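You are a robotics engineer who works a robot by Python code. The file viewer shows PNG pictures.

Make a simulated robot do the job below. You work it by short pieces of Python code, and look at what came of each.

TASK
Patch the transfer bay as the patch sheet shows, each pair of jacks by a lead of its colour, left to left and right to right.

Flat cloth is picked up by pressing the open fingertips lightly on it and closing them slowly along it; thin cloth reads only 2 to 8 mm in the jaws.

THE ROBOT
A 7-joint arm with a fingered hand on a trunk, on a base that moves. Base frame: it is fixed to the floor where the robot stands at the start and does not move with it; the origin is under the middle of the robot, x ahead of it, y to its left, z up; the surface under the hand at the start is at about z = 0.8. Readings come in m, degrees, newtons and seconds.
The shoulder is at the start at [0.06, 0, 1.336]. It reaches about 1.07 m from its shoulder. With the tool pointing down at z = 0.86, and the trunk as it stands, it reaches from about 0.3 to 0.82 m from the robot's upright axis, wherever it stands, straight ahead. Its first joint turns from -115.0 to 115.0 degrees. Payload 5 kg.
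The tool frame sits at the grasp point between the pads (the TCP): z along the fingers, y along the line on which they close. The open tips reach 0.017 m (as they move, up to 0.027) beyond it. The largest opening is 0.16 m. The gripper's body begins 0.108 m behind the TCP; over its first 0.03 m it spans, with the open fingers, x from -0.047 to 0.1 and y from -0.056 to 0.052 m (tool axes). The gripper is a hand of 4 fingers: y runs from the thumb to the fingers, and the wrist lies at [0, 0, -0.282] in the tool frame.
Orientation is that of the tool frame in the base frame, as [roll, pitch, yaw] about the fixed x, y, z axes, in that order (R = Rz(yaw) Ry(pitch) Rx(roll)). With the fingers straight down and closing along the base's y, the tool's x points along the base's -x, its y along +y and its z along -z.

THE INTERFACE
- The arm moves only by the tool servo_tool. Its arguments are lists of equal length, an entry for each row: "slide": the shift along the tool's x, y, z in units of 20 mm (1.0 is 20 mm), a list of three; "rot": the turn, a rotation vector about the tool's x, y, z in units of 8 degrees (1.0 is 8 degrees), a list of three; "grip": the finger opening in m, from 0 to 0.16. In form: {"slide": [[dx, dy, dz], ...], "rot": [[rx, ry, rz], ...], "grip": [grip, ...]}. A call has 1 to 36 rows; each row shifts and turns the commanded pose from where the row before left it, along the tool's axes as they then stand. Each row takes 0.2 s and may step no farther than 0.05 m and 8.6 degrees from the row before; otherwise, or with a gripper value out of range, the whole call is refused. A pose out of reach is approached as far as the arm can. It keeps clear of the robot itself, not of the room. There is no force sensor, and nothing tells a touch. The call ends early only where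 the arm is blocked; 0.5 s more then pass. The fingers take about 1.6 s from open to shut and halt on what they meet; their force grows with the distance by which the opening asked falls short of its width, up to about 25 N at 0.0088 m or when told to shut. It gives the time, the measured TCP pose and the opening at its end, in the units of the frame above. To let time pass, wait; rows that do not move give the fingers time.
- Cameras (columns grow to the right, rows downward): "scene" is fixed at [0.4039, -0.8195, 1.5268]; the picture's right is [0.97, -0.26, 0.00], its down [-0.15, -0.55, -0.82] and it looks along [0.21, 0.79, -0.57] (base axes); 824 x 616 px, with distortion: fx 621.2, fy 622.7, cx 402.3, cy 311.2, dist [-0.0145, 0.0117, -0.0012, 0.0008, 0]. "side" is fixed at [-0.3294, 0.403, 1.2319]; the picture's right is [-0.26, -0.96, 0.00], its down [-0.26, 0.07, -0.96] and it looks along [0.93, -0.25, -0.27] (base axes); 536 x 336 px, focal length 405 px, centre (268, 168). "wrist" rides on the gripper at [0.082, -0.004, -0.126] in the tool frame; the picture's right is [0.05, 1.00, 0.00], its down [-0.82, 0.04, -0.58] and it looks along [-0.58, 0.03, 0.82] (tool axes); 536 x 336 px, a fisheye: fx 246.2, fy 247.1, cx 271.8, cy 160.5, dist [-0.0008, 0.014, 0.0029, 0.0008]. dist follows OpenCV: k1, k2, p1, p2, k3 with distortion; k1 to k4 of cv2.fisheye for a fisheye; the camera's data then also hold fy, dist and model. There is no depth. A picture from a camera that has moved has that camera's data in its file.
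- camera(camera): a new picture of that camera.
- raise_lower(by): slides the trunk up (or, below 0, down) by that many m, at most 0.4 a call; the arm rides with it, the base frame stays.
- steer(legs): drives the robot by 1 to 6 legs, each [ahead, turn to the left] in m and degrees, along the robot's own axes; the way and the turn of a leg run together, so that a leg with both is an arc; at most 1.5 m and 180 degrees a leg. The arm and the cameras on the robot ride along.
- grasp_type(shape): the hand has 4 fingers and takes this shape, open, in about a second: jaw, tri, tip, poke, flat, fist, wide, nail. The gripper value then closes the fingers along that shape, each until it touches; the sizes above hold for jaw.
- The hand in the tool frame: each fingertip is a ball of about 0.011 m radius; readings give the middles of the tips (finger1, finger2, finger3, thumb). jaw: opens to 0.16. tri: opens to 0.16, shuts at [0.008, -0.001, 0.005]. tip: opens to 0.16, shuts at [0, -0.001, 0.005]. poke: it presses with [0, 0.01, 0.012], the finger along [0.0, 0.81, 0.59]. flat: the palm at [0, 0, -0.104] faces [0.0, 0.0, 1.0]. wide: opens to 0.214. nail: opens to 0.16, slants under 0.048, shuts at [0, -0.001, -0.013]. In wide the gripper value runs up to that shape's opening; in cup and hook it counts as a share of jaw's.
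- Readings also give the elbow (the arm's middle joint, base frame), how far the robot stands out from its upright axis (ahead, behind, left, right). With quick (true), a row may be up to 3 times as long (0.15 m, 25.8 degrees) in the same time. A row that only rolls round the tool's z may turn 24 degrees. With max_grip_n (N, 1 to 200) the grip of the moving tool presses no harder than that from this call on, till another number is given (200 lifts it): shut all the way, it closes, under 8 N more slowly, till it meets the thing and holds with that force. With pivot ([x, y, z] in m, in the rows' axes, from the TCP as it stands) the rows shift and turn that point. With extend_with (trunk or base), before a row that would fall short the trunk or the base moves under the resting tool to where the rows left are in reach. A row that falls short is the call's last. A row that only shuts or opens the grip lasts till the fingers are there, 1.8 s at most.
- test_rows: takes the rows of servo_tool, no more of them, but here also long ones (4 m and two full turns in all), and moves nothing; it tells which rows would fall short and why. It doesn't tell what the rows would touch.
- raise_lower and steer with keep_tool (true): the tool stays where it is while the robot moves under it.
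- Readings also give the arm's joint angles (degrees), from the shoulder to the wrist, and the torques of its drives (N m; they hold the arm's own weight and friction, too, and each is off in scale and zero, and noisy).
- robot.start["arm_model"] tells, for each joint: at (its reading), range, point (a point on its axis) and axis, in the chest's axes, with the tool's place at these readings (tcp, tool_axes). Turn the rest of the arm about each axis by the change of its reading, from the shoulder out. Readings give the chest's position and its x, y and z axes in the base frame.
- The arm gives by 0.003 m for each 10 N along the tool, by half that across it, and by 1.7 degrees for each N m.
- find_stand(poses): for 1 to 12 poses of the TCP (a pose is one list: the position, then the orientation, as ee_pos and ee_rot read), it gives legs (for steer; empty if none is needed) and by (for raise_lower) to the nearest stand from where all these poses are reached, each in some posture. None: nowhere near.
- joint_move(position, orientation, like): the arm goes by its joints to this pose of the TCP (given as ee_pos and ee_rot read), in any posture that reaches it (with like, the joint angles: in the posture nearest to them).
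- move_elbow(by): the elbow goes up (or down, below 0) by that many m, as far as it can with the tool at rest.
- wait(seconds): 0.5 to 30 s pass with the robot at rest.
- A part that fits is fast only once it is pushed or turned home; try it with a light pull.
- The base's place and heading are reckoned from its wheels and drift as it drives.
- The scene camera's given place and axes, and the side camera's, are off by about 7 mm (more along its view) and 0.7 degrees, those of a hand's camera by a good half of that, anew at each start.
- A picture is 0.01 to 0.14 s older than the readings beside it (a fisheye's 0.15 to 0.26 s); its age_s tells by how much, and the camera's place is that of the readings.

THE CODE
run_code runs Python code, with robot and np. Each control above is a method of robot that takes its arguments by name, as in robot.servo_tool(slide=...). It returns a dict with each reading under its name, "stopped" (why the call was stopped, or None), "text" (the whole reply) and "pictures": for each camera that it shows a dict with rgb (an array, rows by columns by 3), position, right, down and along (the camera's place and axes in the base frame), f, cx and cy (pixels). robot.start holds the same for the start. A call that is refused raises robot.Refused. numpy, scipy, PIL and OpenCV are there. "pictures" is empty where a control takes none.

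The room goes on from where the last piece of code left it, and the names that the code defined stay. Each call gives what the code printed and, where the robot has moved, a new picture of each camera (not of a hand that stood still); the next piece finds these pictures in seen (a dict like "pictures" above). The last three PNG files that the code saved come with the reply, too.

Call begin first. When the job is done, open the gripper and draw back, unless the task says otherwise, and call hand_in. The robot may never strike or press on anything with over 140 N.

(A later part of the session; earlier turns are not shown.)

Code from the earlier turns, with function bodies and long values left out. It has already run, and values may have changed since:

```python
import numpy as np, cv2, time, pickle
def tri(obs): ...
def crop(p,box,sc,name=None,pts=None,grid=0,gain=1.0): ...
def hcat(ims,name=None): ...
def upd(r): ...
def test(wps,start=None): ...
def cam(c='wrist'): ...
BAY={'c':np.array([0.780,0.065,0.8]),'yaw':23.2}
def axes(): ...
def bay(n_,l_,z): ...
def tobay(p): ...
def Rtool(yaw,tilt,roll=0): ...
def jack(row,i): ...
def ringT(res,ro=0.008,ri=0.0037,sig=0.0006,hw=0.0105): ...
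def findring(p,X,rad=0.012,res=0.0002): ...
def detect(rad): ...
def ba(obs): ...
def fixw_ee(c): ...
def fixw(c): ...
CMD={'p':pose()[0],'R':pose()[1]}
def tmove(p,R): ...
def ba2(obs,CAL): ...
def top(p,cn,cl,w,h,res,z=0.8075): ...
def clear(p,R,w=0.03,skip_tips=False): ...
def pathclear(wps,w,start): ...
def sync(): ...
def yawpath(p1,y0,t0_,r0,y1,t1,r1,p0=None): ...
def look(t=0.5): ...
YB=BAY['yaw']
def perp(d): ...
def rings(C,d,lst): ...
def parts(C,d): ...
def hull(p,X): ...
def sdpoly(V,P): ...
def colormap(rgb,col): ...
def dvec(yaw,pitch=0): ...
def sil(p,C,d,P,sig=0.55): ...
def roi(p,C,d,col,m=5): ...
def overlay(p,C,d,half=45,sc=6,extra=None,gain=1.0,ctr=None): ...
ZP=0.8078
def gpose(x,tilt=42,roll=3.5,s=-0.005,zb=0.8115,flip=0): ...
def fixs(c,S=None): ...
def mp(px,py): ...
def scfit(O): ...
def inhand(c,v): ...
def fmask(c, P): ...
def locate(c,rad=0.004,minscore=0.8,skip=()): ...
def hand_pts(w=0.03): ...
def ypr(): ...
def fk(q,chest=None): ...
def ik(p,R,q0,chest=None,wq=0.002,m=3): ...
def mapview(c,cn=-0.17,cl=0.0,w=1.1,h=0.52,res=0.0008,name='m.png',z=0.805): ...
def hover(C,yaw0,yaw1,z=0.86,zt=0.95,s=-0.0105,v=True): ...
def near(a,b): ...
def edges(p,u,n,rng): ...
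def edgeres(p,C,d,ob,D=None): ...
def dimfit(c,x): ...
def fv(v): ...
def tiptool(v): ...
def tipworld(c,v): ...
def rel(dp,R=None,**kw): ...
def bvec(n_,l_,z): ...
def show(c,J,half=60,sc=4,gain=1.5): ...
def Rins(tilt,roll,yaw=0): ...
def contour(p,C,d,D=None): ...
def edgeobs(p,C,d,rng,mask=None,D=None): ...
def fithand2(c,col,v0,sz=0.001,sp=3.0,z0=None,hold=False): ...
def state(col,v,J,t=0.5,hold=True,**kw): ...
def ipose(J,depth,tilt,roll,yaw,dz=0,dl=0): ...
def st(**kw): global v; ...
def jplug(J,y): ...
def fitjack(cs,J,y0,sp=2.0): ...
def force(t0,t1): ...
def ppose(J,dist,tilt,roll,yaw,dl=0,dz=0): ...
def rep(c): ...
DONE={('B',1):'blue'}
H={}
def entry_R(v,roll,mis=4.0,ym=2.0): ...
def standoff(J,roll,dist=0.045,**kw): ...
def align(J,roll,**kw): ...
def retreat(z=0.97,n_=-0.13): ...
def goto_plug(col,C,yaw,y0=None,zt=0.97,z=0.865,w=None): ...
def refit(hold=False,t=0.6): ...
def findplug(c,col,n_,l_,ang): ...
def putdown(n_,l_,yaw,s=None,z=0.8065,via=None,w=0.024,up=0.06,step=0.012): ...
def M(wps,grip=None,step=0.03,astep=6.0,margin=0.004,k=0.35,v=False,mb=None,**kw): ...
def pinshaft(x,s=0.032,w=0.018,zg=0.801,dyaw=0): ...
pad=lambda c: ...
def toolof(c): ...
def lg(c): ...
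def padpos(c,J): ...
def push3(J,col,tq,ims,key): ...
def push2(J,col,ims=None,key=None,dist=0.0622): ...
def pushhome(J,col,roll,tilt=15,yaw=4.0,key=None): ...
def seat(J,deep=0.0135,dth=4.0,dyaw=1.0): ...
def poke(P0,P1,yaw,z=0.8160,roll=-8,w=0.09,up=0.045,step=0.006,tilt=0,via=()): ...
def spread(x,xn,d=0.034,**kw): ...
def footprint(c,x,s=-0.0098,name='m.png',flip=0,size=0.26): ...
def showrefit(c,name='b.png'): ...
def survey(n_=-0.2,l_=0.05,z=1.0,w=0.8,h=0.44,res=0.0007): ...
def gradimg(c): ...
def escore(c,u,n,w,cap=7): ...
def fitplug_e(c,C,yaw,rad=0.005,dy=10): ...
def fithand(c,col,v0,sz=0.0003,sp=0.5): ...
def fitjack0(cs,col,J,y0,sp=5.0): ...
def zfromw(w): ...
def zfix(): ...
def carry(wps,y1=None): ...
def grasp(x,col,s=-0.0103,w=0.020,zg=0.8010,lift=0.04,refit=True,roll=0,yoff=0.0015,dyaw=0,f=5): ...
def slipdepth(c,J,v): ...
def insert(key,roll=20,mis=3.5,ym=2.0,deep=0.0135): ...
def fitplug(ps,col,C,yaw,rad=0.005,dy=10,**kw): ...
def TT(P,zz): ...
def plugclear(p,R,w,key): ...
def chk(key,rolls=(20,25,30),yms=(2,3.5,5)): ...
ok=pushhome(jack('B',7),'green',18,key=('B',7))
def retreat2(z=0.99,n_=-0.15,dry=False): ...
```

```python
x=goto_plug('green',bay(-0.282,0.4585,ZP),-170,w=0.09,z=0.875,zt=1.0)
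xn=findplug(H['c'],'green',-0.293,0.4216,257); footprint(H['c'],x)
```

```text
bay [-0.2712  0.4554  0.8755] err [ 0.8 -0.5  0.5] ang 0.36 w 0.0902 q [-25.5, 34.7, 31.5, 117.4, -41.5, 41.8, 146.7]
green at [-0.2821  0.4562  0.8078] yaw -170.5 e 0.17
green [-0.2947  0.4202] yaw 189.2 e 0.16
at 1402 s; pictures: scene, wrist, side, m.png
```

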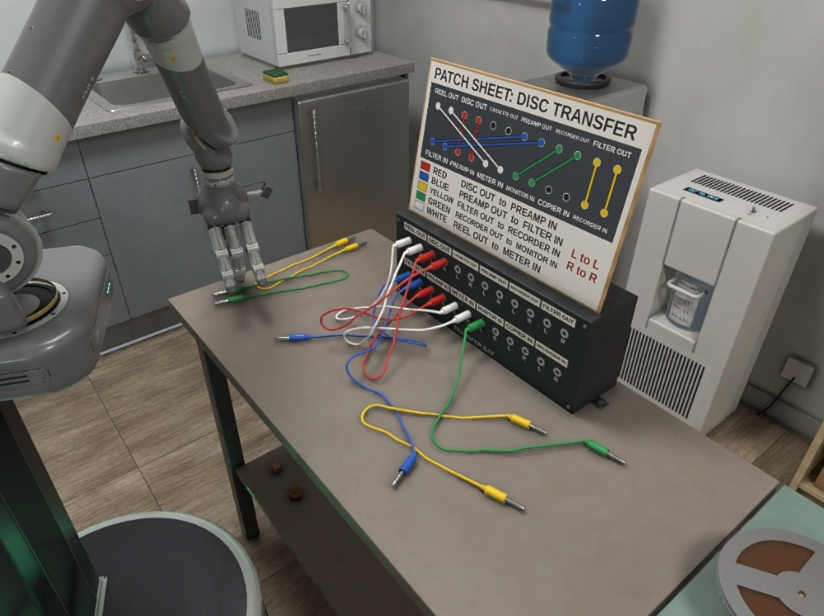

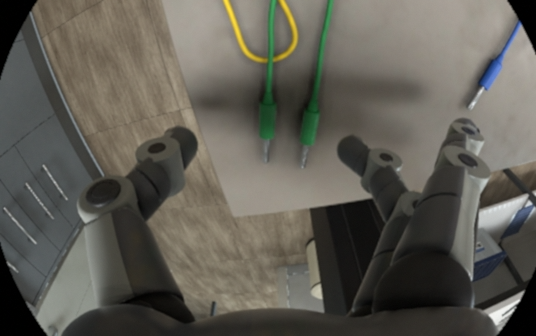

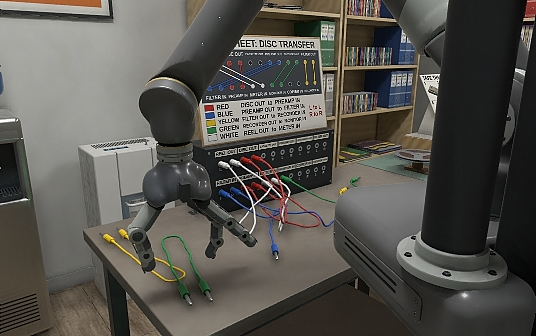

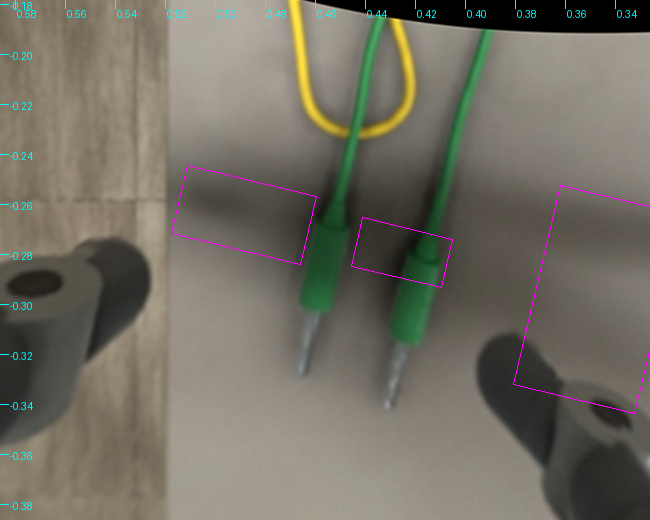

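```python
xn2=xn.copy(); xn2[3]-=360
spread(x,xn2,d=0.031)
x=goto_plug('green',x[:3],x[3],w=0.09,z=0.875,zt=0.875); footprint(H['c'],x)
```

```text
poke z err -0.4 -0.3
bay [-0.2734  0.4538  0.8744] err [-1.4 -0.6 -0.6] ang 0.32 w 0.0898 q [-25.6, 34.9, 31.2, 117.4, -40.9, 41.4, 147.3]
green at [-0.2831  0.4551  0.8078] yaw -171.3 e 0.16
at 1409 s; pictures: scene, wrist, side, m.png
```

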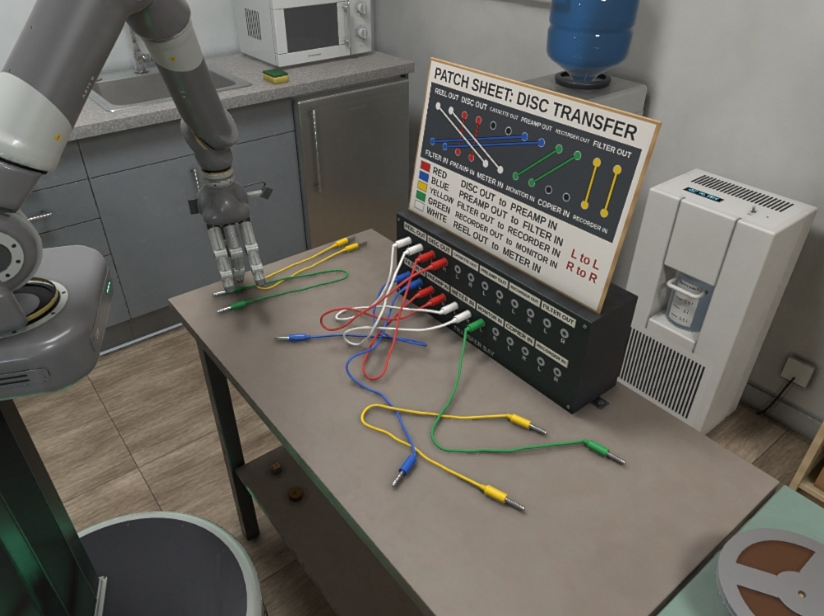

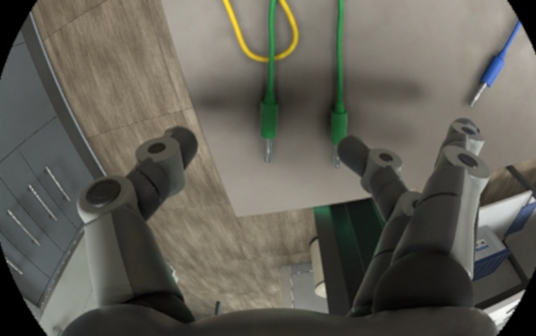

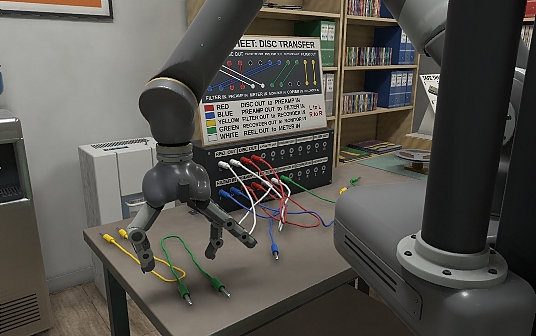

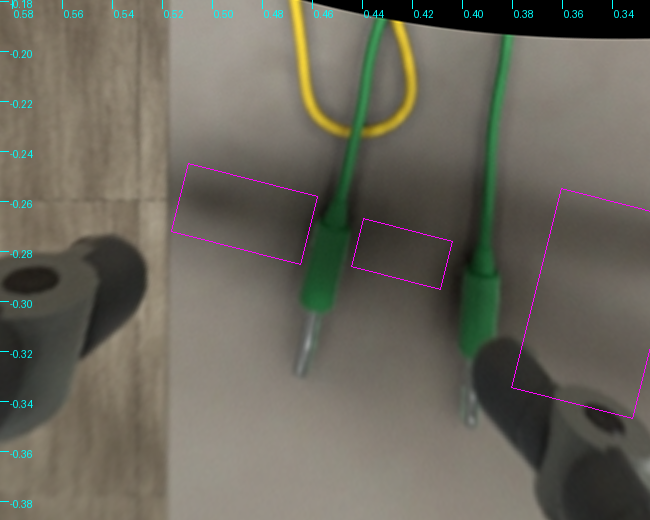

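```python
ok=grasp(x,'green')
if ok: ok=carry([(-0.23,0.43,0.93,-171),(-0.18,0.40,1.06,-160),(-0.18,0.37,1.19,-140)])
```

```text
refit [0.3 0.5] 2.3 0.14
z down 0.7987 shut 0.8024  w 0.0063 0.0063 z0 -6.3 q [-27.4, 38.6, 28.9, 117.4, -44.3, 37.6, 150.2]
in hand [-11.73  -0.8   -6.44  -0.62   0.48] tip [-56.9  -1.3  -6.8] 0.39
bay [-0.1783  0.3702  1.1901] err [1.5 0.8 0.1] ang 0.47 w 0.0055 q [-4.3, 19.0, 44.5, 88.2, -41.9, 94.0, 72.1]
refit [-12.15  -1.11  -6.31  -0.51  -0.24] tip [-57.3  -1.5  -6.1] e 1.06 w 0.0055
tip moved 0.8 mm
at 1429 s; pictures: scene, wrist, side, a.png, d.png
```

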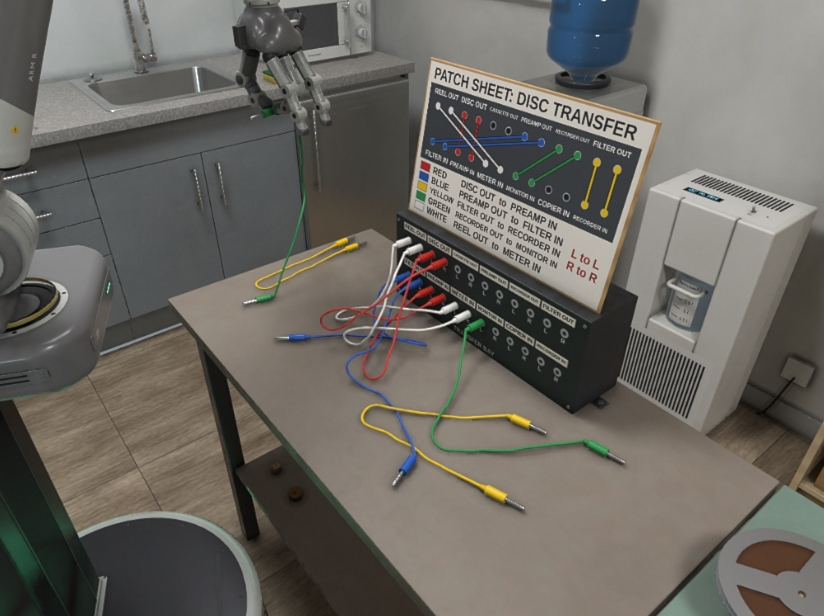

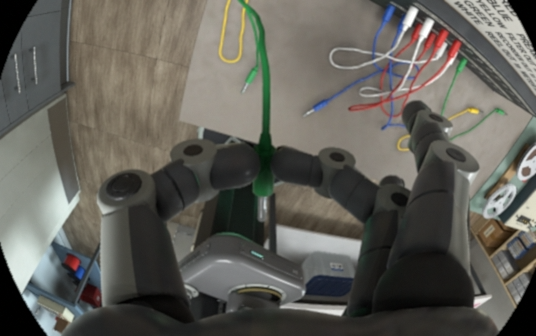

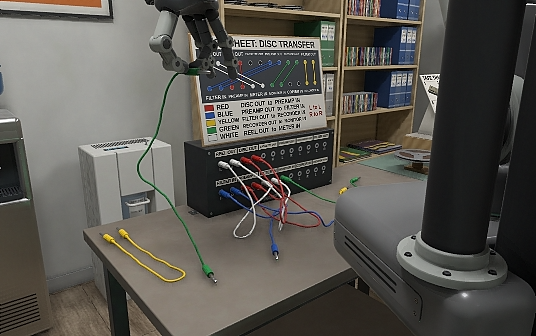

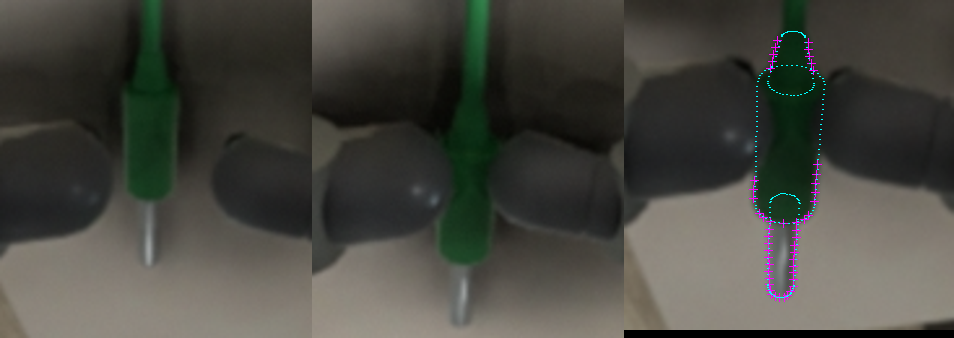

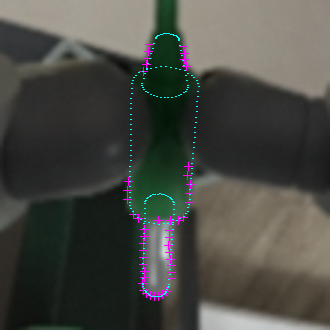

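```python
M([(bay(-0.22,0.37,1.21),None)],step=0.008)
r=upd(robot.raise_lower(by=0.2)); print(r['stopped'],r['ee_pos'],r['chest position']); sync()
p0=CMD['p'].copy()
W=yawpath(bay(-0.28,0.25,1.42),-140,0,0,-80,0,0,p0=p0)+yawpath(bay(-0.29,-0.05,1.42),-80,0,0,-30,0,0,p0=bay(-0.28,0.25,1.42))+[(bay(-0.27,-0.25,1.41),Rtool(-30,12)),(bay(-0.245,-0.42,1.39),Rtool(-35,25))]
print(test(W,(CMD['p'],CMD['R']))['text'][:200])
```

```text
None [0.4304, 0.3157, 1.4078] [-0.0007, -0.0002, 1.3552]
every row is in reach
fingertips at the last pose, as now bent (base frame): [[0.747, -0.33, 1.377], [0.716, -0.41, 1.404], [0.792, -0.362, 1.401], [0.699, -0.433, 1.406]]
at 1434 s; pictures: scene, wrist, side
```

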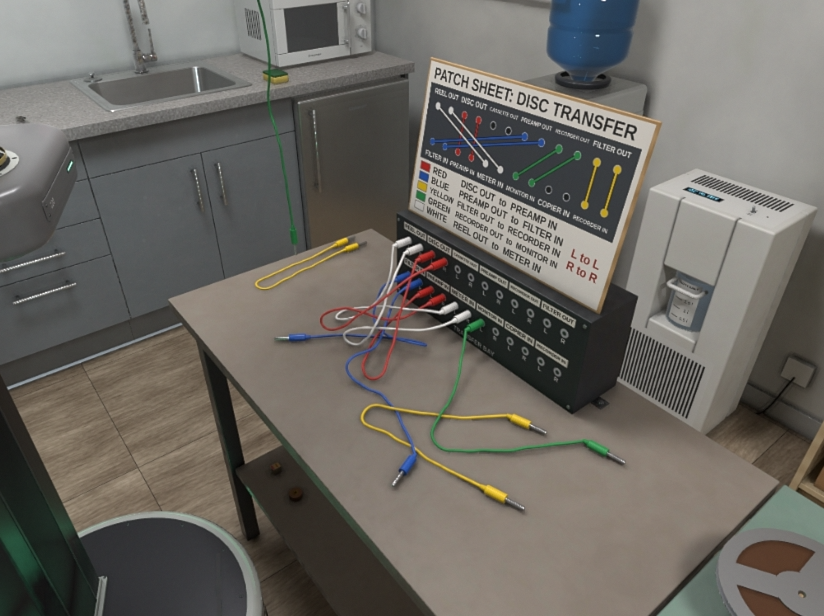

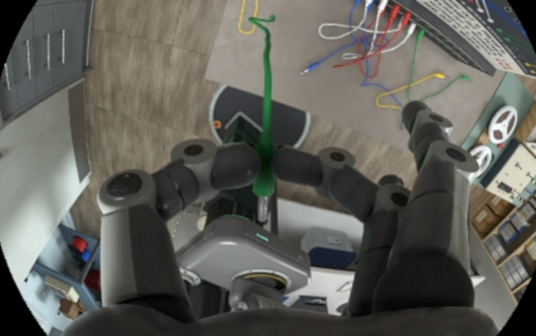

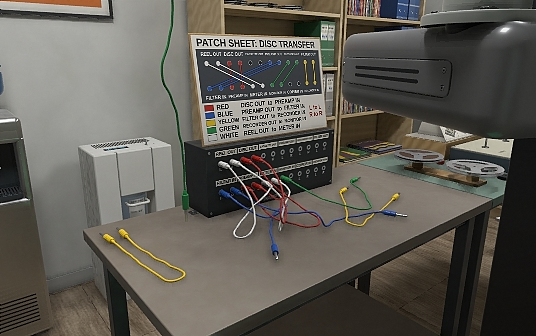

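```python
M(W,step=0.012,astep=3,v=True); upd(robot.wait(seconds=3))
c1=fixs(cam('scene')); c2=cam('side'); hcat([crop(c1,(480,380,680,580),3),crop(c2,(380,110,480,230),5)],'s.png')
```

```text
bay [-0.2489 -0.4202  1.3938] err [-3.5 -1.7  3.8] ang 0.22 w 0.0039 q [39.4, 37.3, 12.9, 57.8, -30.9, 71.4, -102.1]
at 1456 s; pictures: scene, wrist, side, s.png
```

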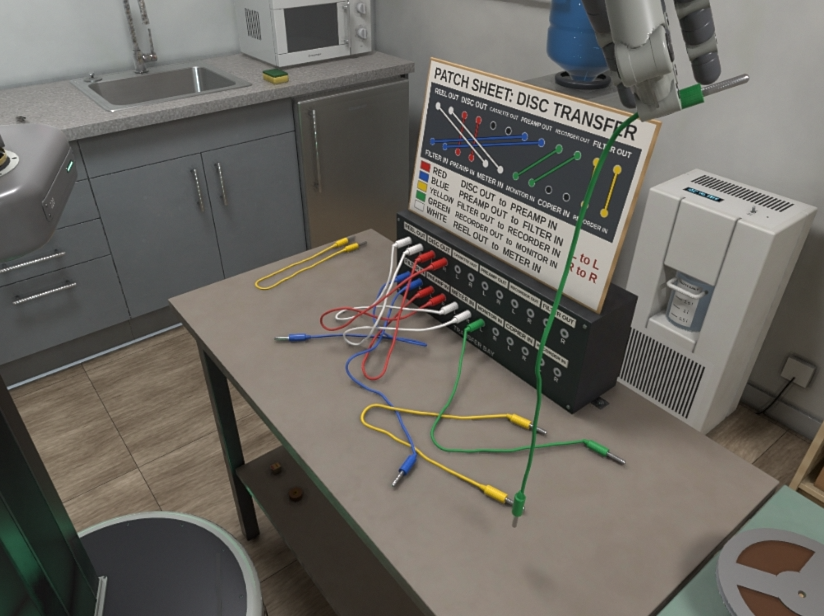

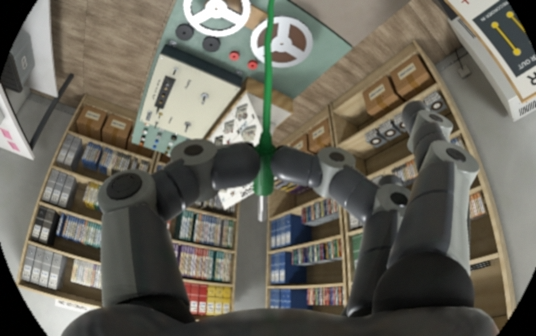

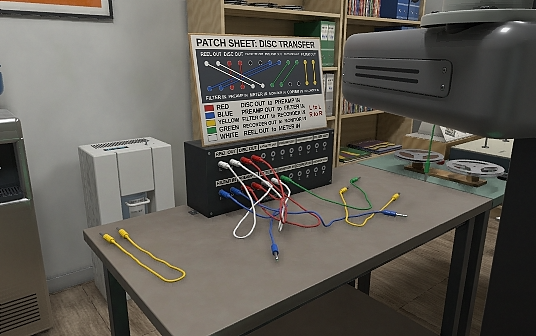

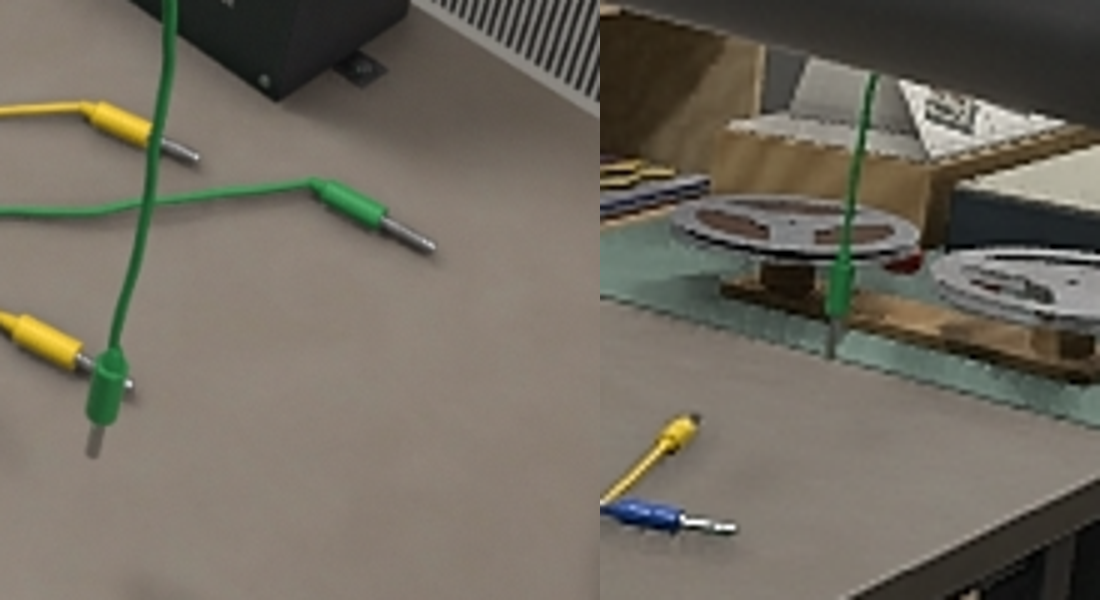

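```python
T=tobay(tri([(c1,(511,532)),(c2,(426,181))])[0]); print(T, tobay(CMD['p']))
d=np.array([-0.215,-0.425,0.80])-T; d[:2]=np.clip(d[:2],-0.06,0.06); print(d)
P=CMD['p']+bvec(d[0],d[1],0); W=[(P,Rtool(-33,32))]
print(test(W,(CMD['p'],CMD['R']))['text'][:40])
M(W,step=0.005,astep=1.5); upd(robot.wait(seconds=2))
M([(P+[0,0,d[2]-0.003],None)],step=0.005); b=tobay(CMD['p']); print(b)
M([(bay(b[0],b[1]+0.065,b[2]-0.04),Rtool(-28,28)),(bay(b[0]-0.005,b[1]+0.16,b[2]-0.11),Rtool(-20,20))],step=0.008,astep=2,v=True)
```

```text
[-0.2693 -0.359   0.8554] [-0.2464 -0.4201  1.3913]
[ 0.0543 -0.06   -0.0554]
every row is in reach
fingertips at the 
[-0.1926 -0.4803  1.3341]
bay [-0.1977 -0.3194  1.2232] err [-0.4  0.8 -0.9] ang 0.28 w 0.0039 q [37.8, 38.7, 17.9, 80.5, -27.0, 49.8, -100.2]
at 1472 s; pictures: scene, wrist, side
```

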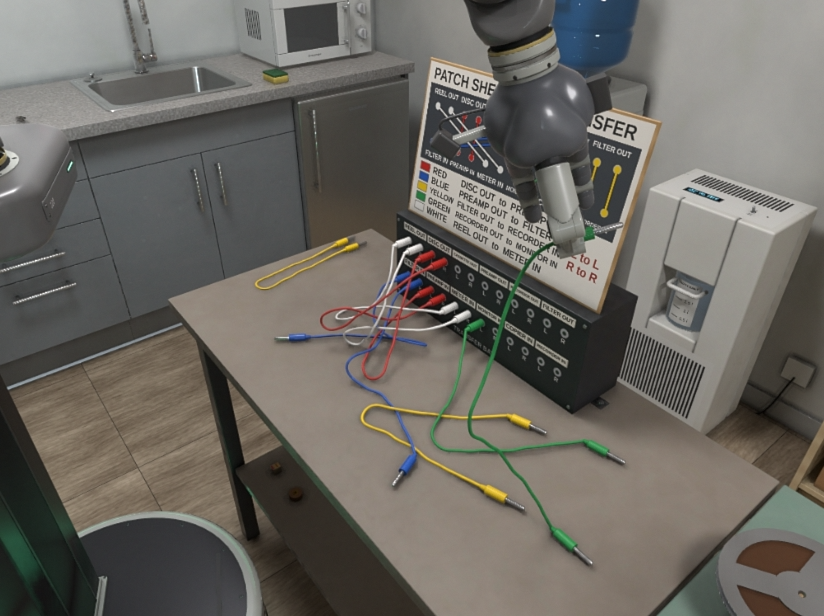

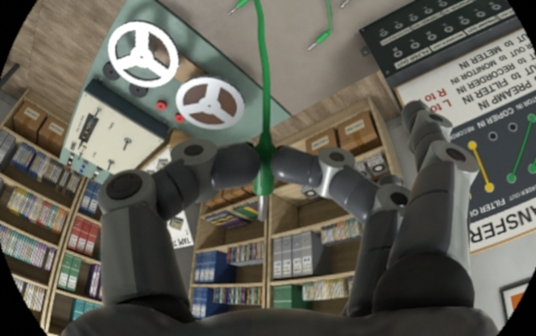

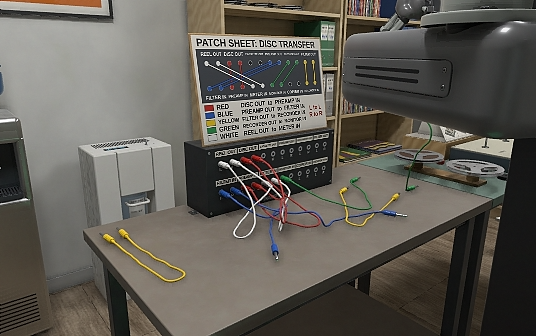

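```python
M([(bay(-0.19,-0.17,1.10),Rtool(0,10)),(bay(-0.17,-0.06,0.97),Rtool(YB,0))],step=0.01,astep=2.5,v=True); H['yaw']=YB
r=upd(robot.raise_lower(by=-0.2,keep_tool=True)); print(r['stopped'],tobay(r['ee_pos']),r['chest position'],r['joint angles']); sync()
ok=carry([(-0.15,-0.058,0.94,YB)]); chk(('B',8),(20,),(2,))
J=jack('B',8); p,R=ppose(J,0.03,15,20,4); p1,R1=standoff(J,20); print(test([(p1,R1),(J+bvec(0.0135,0,0)-R1@tiptool(H['v'])[0],R1),(p,R)],(CMD['p'],CMD['R']))['text'][:40])
```

```text
bay [-0.1724 -0.0612  0.9683] err [-1.8 -2.1 -1.7] ang 0.19 w 0.0039 q [20.9, 55.3, 20.0, 92.9, -39.1, 42.7, -110.3]
None [-0.1735 -0.0609  0.9711] [-0.0003, 0.0004, 1.1576] [26.1, 36.5, 27.3, 93.2, -37.0, 64.5, -122.7]
bay [-0.1497 -0.0601  0.9397] err [ 1.1 -1.8 -0.3] ang 0.12 w 0.0039 q [23.3, 41.5, 26.0, 89.7, -38.2, 63.0, -120.3]
refit [-12.16  -0.96  -6.08  -0.12  -0.69] tip [-57.4  -1.1  -5.5] e 1.07 w 0.0039
tip moved 1.0 mm
20 2 [ 3.8 20.   2.3] [[42.1, 11.0, 28.0], [40.6, 10.0, 28.1], [37.7, 6.4, 30.9]]
every row is in reach
fingertips at the
at 1486 s; pictures: scene, wrist, side, d.png
```

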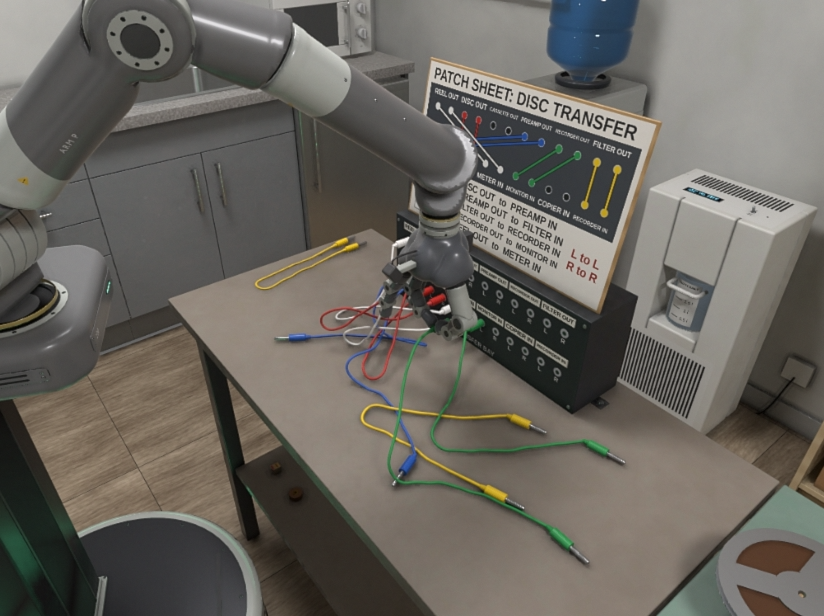

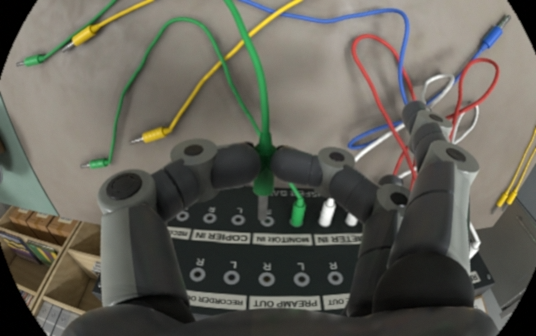

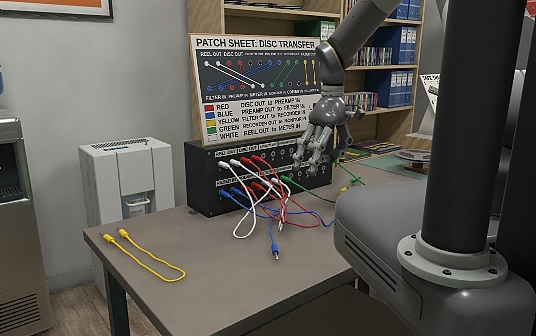

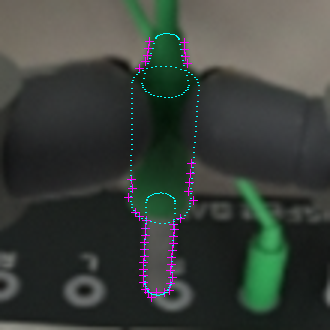

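```python
ok=insert(('B',8),roll=20)
```

```text
bay [-0.1005 -0.0524  0.8593] err [ 1.4 -0.2 -0.2] ang 0.32 w 0.0039 q [29.0, 61.4, 32.7, 71.8, -30.6, 70.1, -137.6]
tip [[-15.0, 1.5, -1.4], [-9.5, 0.2, -0.1], [-5.0, 0.9, -1.1], [-0.4, -0.2, -0.7], [1.8, -0.0, 0.8]] [ 7.6 -0.4 -0.8] v [-11.28  -0.84  -6.22  -0.04  -0.29] rings 3
entered: F [ 0.2 -0.6  0.8] slip 0.5 depth 7.0
seat: F [ 4.5 -0.2  1. ] slip 1.0 depth 7.7 off [ 0.6 -1.3 -4.5] clear 6.7
seat: F [ 6.  -0.1 -0.1] slip 2.0 depth 10.4 off [ 0.5 -1.2 -2.6] clear 3.5
SEATED
at 1502 s; pictures: scene, wrist, side, b.png
```

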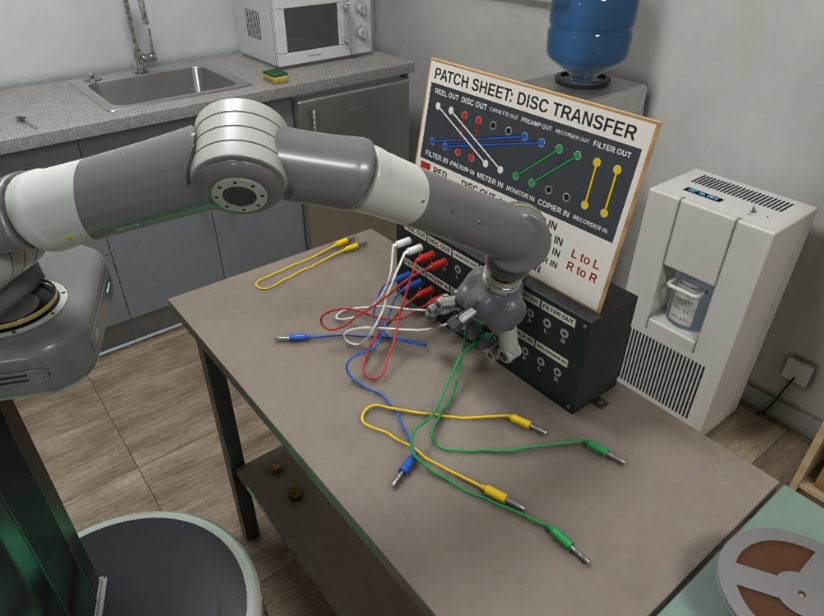

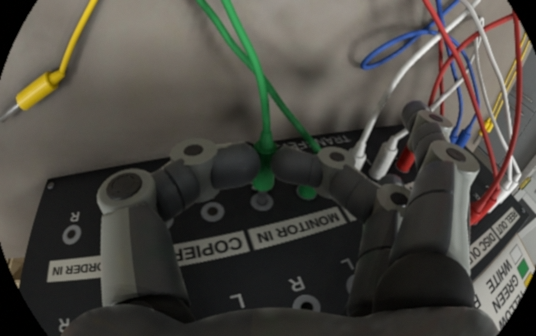

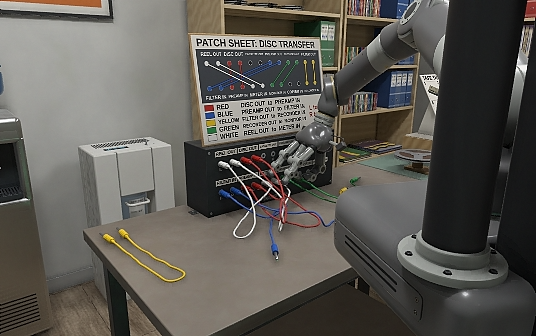

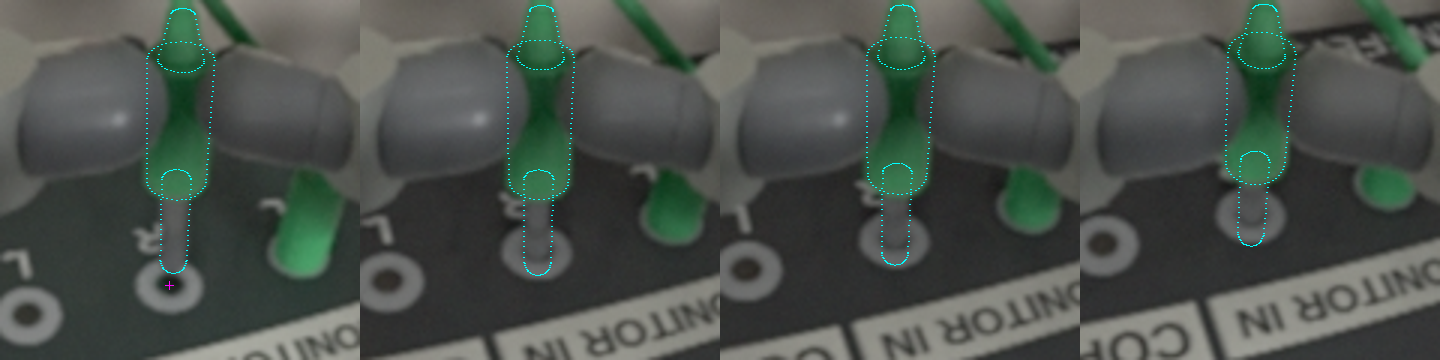

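```python
ok=pushhome(jack('B',8),'green',20,key=('B',8)); print(ok)
if ok:
    retreat2(); cS=survey(-0.24,0.0,z=1.03); mapview(cS,-0.2,-0.05,0.85,0.42,0.0006)
```

```text
released: depth 8.3 yaw 1.0 e 0.27
start: pad [-57.3   0.8   0.4] F [4.7 0.4 1.6] w 0.0002
push (pad,F,w) [(-52.1, 11.3, 0.0001), (-42.0, 11.1, 0.0), (-40.9, 17.1, 0.0002), (-40.5, 21.7, 0.0004)] lat [-0.8 -0.8]
final depth 29.6 e 0.30
True
{('B', 7): 1.4, ('B', 8): 3.0}
at 1534 s; pictures: scene, wrist, side, c.png, m.png
```

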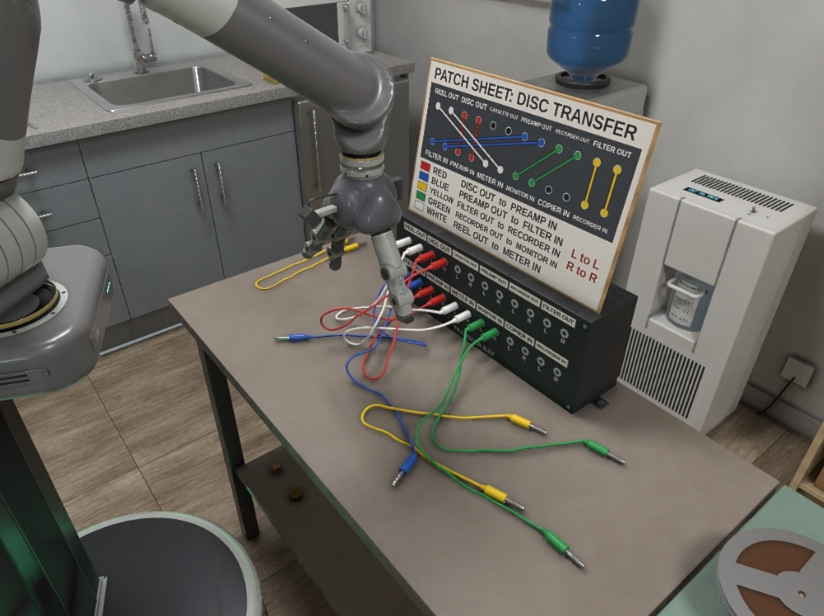

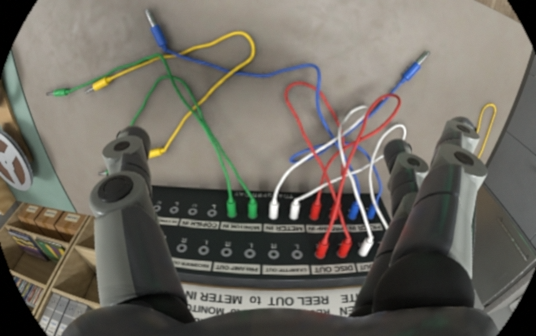

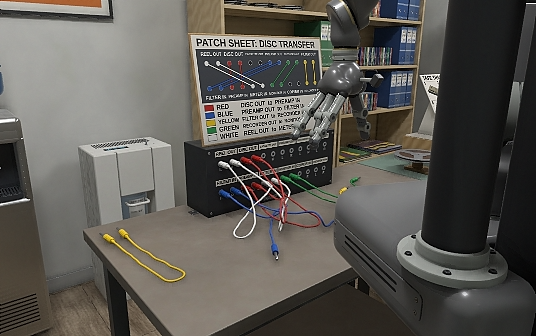

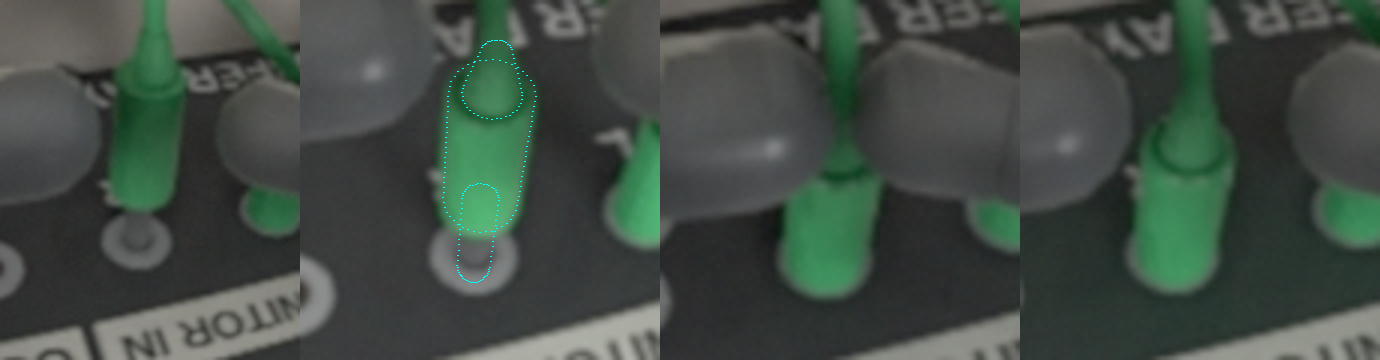

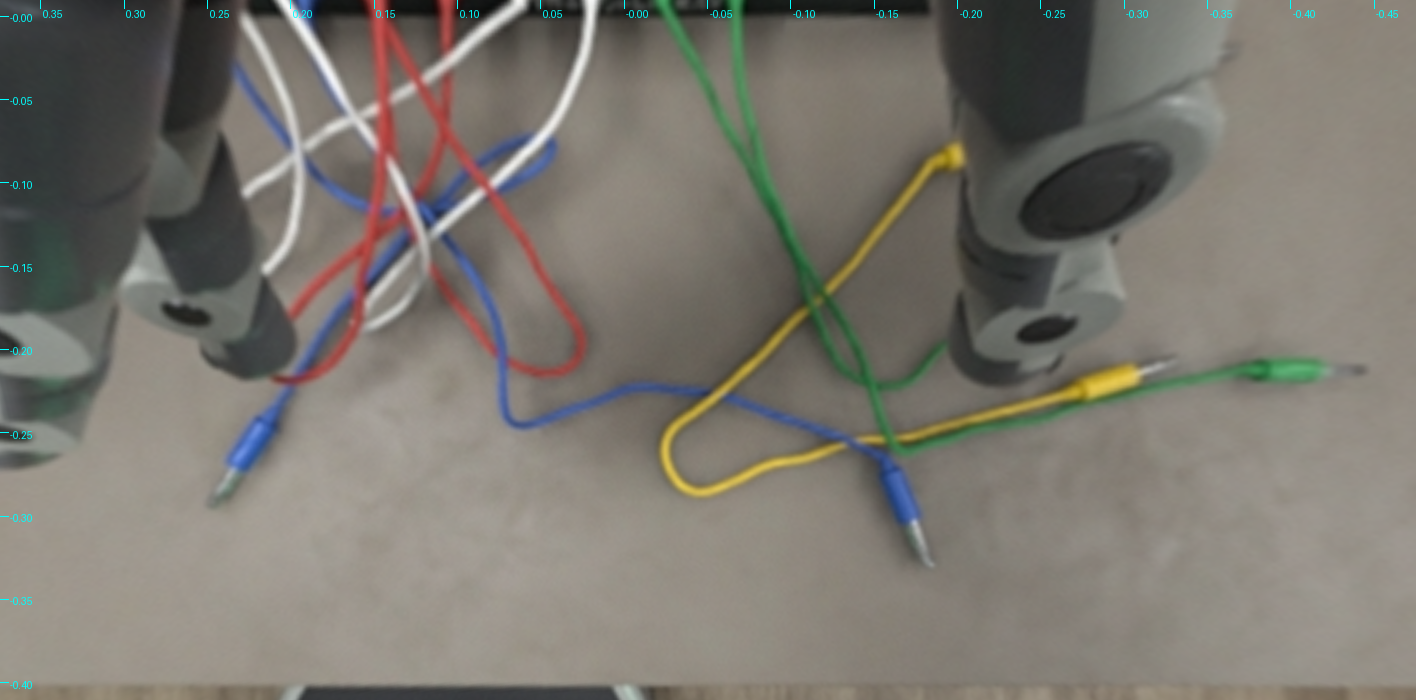

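```python
x=findplug(cS,'blue',-0.258,0.225,237)
x=goto_plug('blue',x[:3],x[3]-360,w=0.09,z=0.89,zt=1.0); footprint(H['c'],x)
```

```text
blue [-0.2565  0.2224] yaw 170.0 e 0.05
bay [-0.2463  0.2172  0.8888] err [ 1.1  1.  -1.2] ang 0.34 w 0.0912 q [-15.9, 25.9, 6.8, 123.2, -14.6, 36.4, 117.1]
blue at [-0.2592  0.2211  0.8078] yaw -191.9 e 0.04
at 1546 s; pictures: scene, wrist, side, m.png
```

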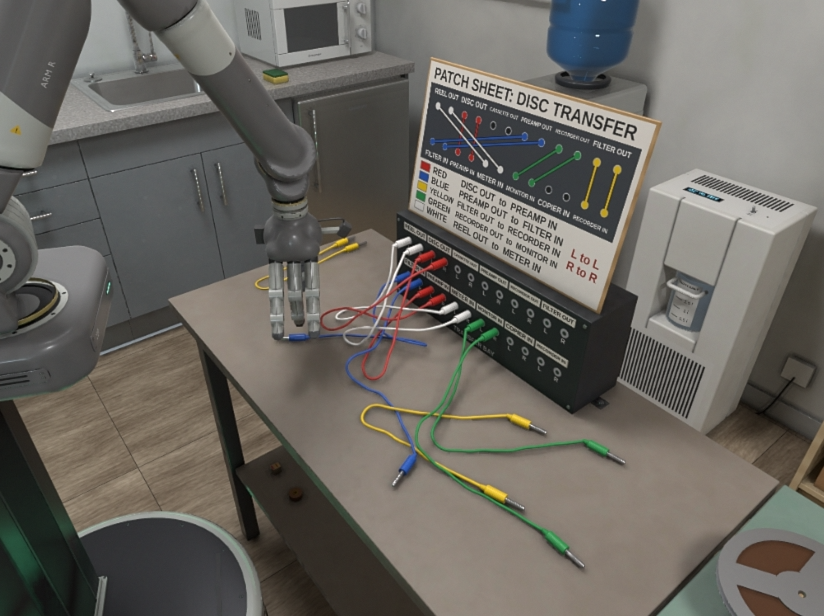

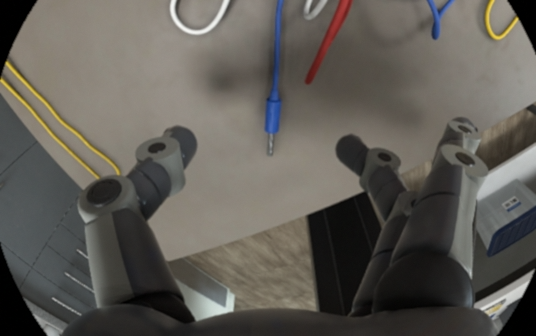

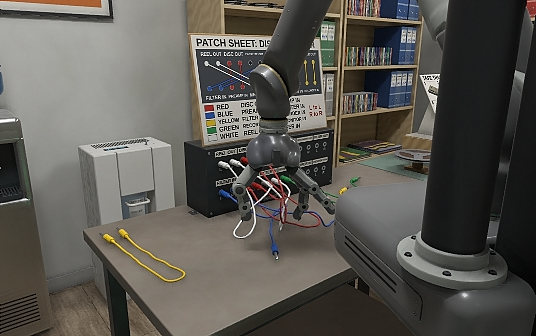

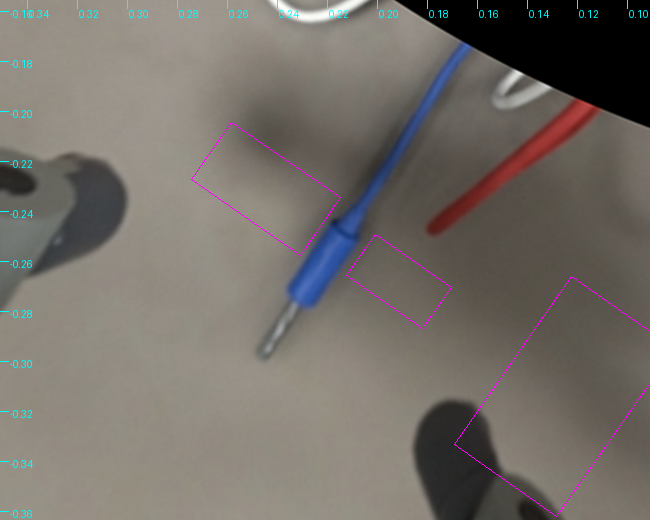

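```python
ok=grasp(x,'blue',lift=0.025)
if ok: ok=carry([(-0.30,0.19,0.835,-180),(-0.315,0.09,0.85,-155),(-0.295,0.01,0.865,-140)])
```

```text
refit [ 0.3 -0.3] 1.0 0.06
z down 0.8003 shut 0.8031  w 0.0059 0.0059 z0 -5.6 q [-17.0, 33.6, 5.1, 124.4, -14.3, 25.5, 122.7]
in hand [-11.18  -0.99  -5.74  -0.16   0.77] tip [-56.4  -1.1  -6.4] 0.33
bay [-0.2948  0.0096  0.8647] err [ 0.3 -0.3 -0.3] ang 0.30 w 0.0042 q [23.9, 31.1, 20.6, 122.4, -30.5, 34.9, 54.0]
refit [-10.66  -0.77  -5.57  -0.16   0.54] tip [-55.9  -0.9  -6. ] e 0.77 w 0.0042
tip moved 0.7 mm
at 1564 s; pictures: scene, wrist, side, a.png, d.png
```

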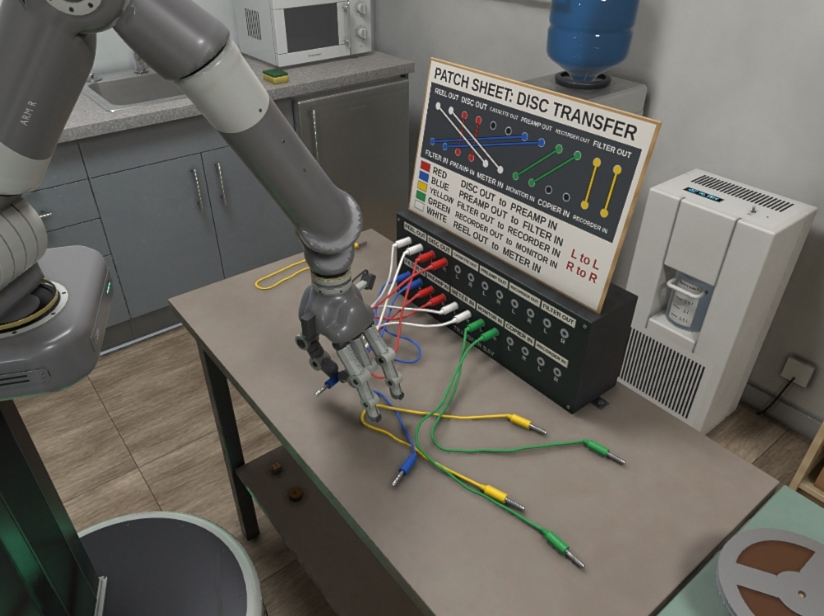

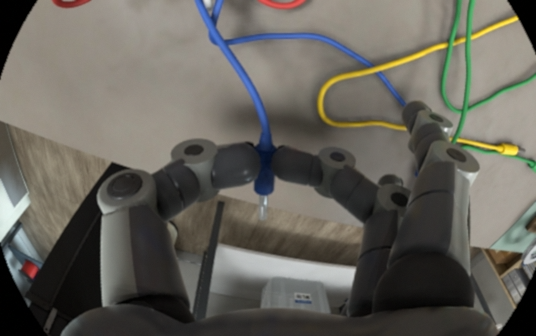

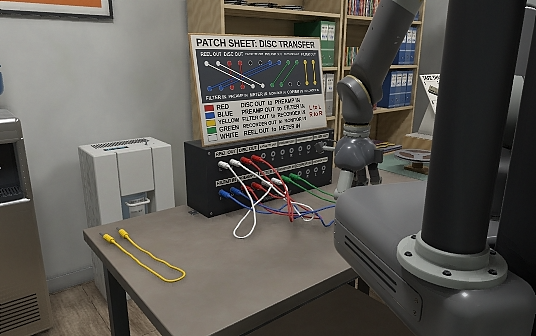

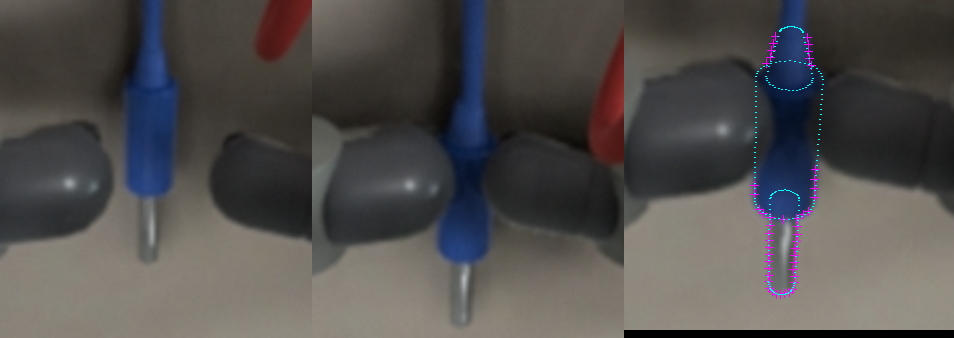

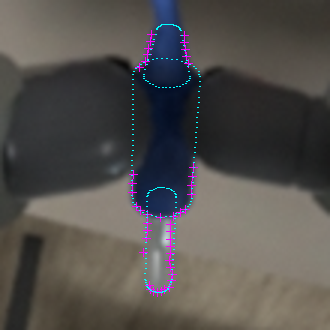

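```python
ok=carry([(-0.26,-0.02,0.93,-110),(-0.21,-0.03,0.97,-40),(-0.15,-0.02,0.98,YB)]); chk(('T',7),(20,),(2,))
hcat([crop(cam('scene'),(280,230,500,470),3.5),crop(cam('side'),(200,130,350,270),6)],'s.png')
```

```text
bay [-0.1507 -0.0198  0.9807] err [-0.7 -0.1  0.7] ang 0.21 w 0.0042 q [37.4, 44.3, 52.2, 92.8, -59.1, 73.4, -108.0]
refit [-11.39  -0.83  -5.64  -0.23   0.05] tip [-56.6  -1.   -5.7] e 1.24 w 0.0042
tip moved 0.7 mm
20 2 [ 3.1 20.   2.2] [[122.8, 12.2, 28.4], [121.4, 9.0, 25.9], [118.5, 5.4, 23.7]]
at 1573 s; pictures: scene, wrist, side, d.png, s.png
```

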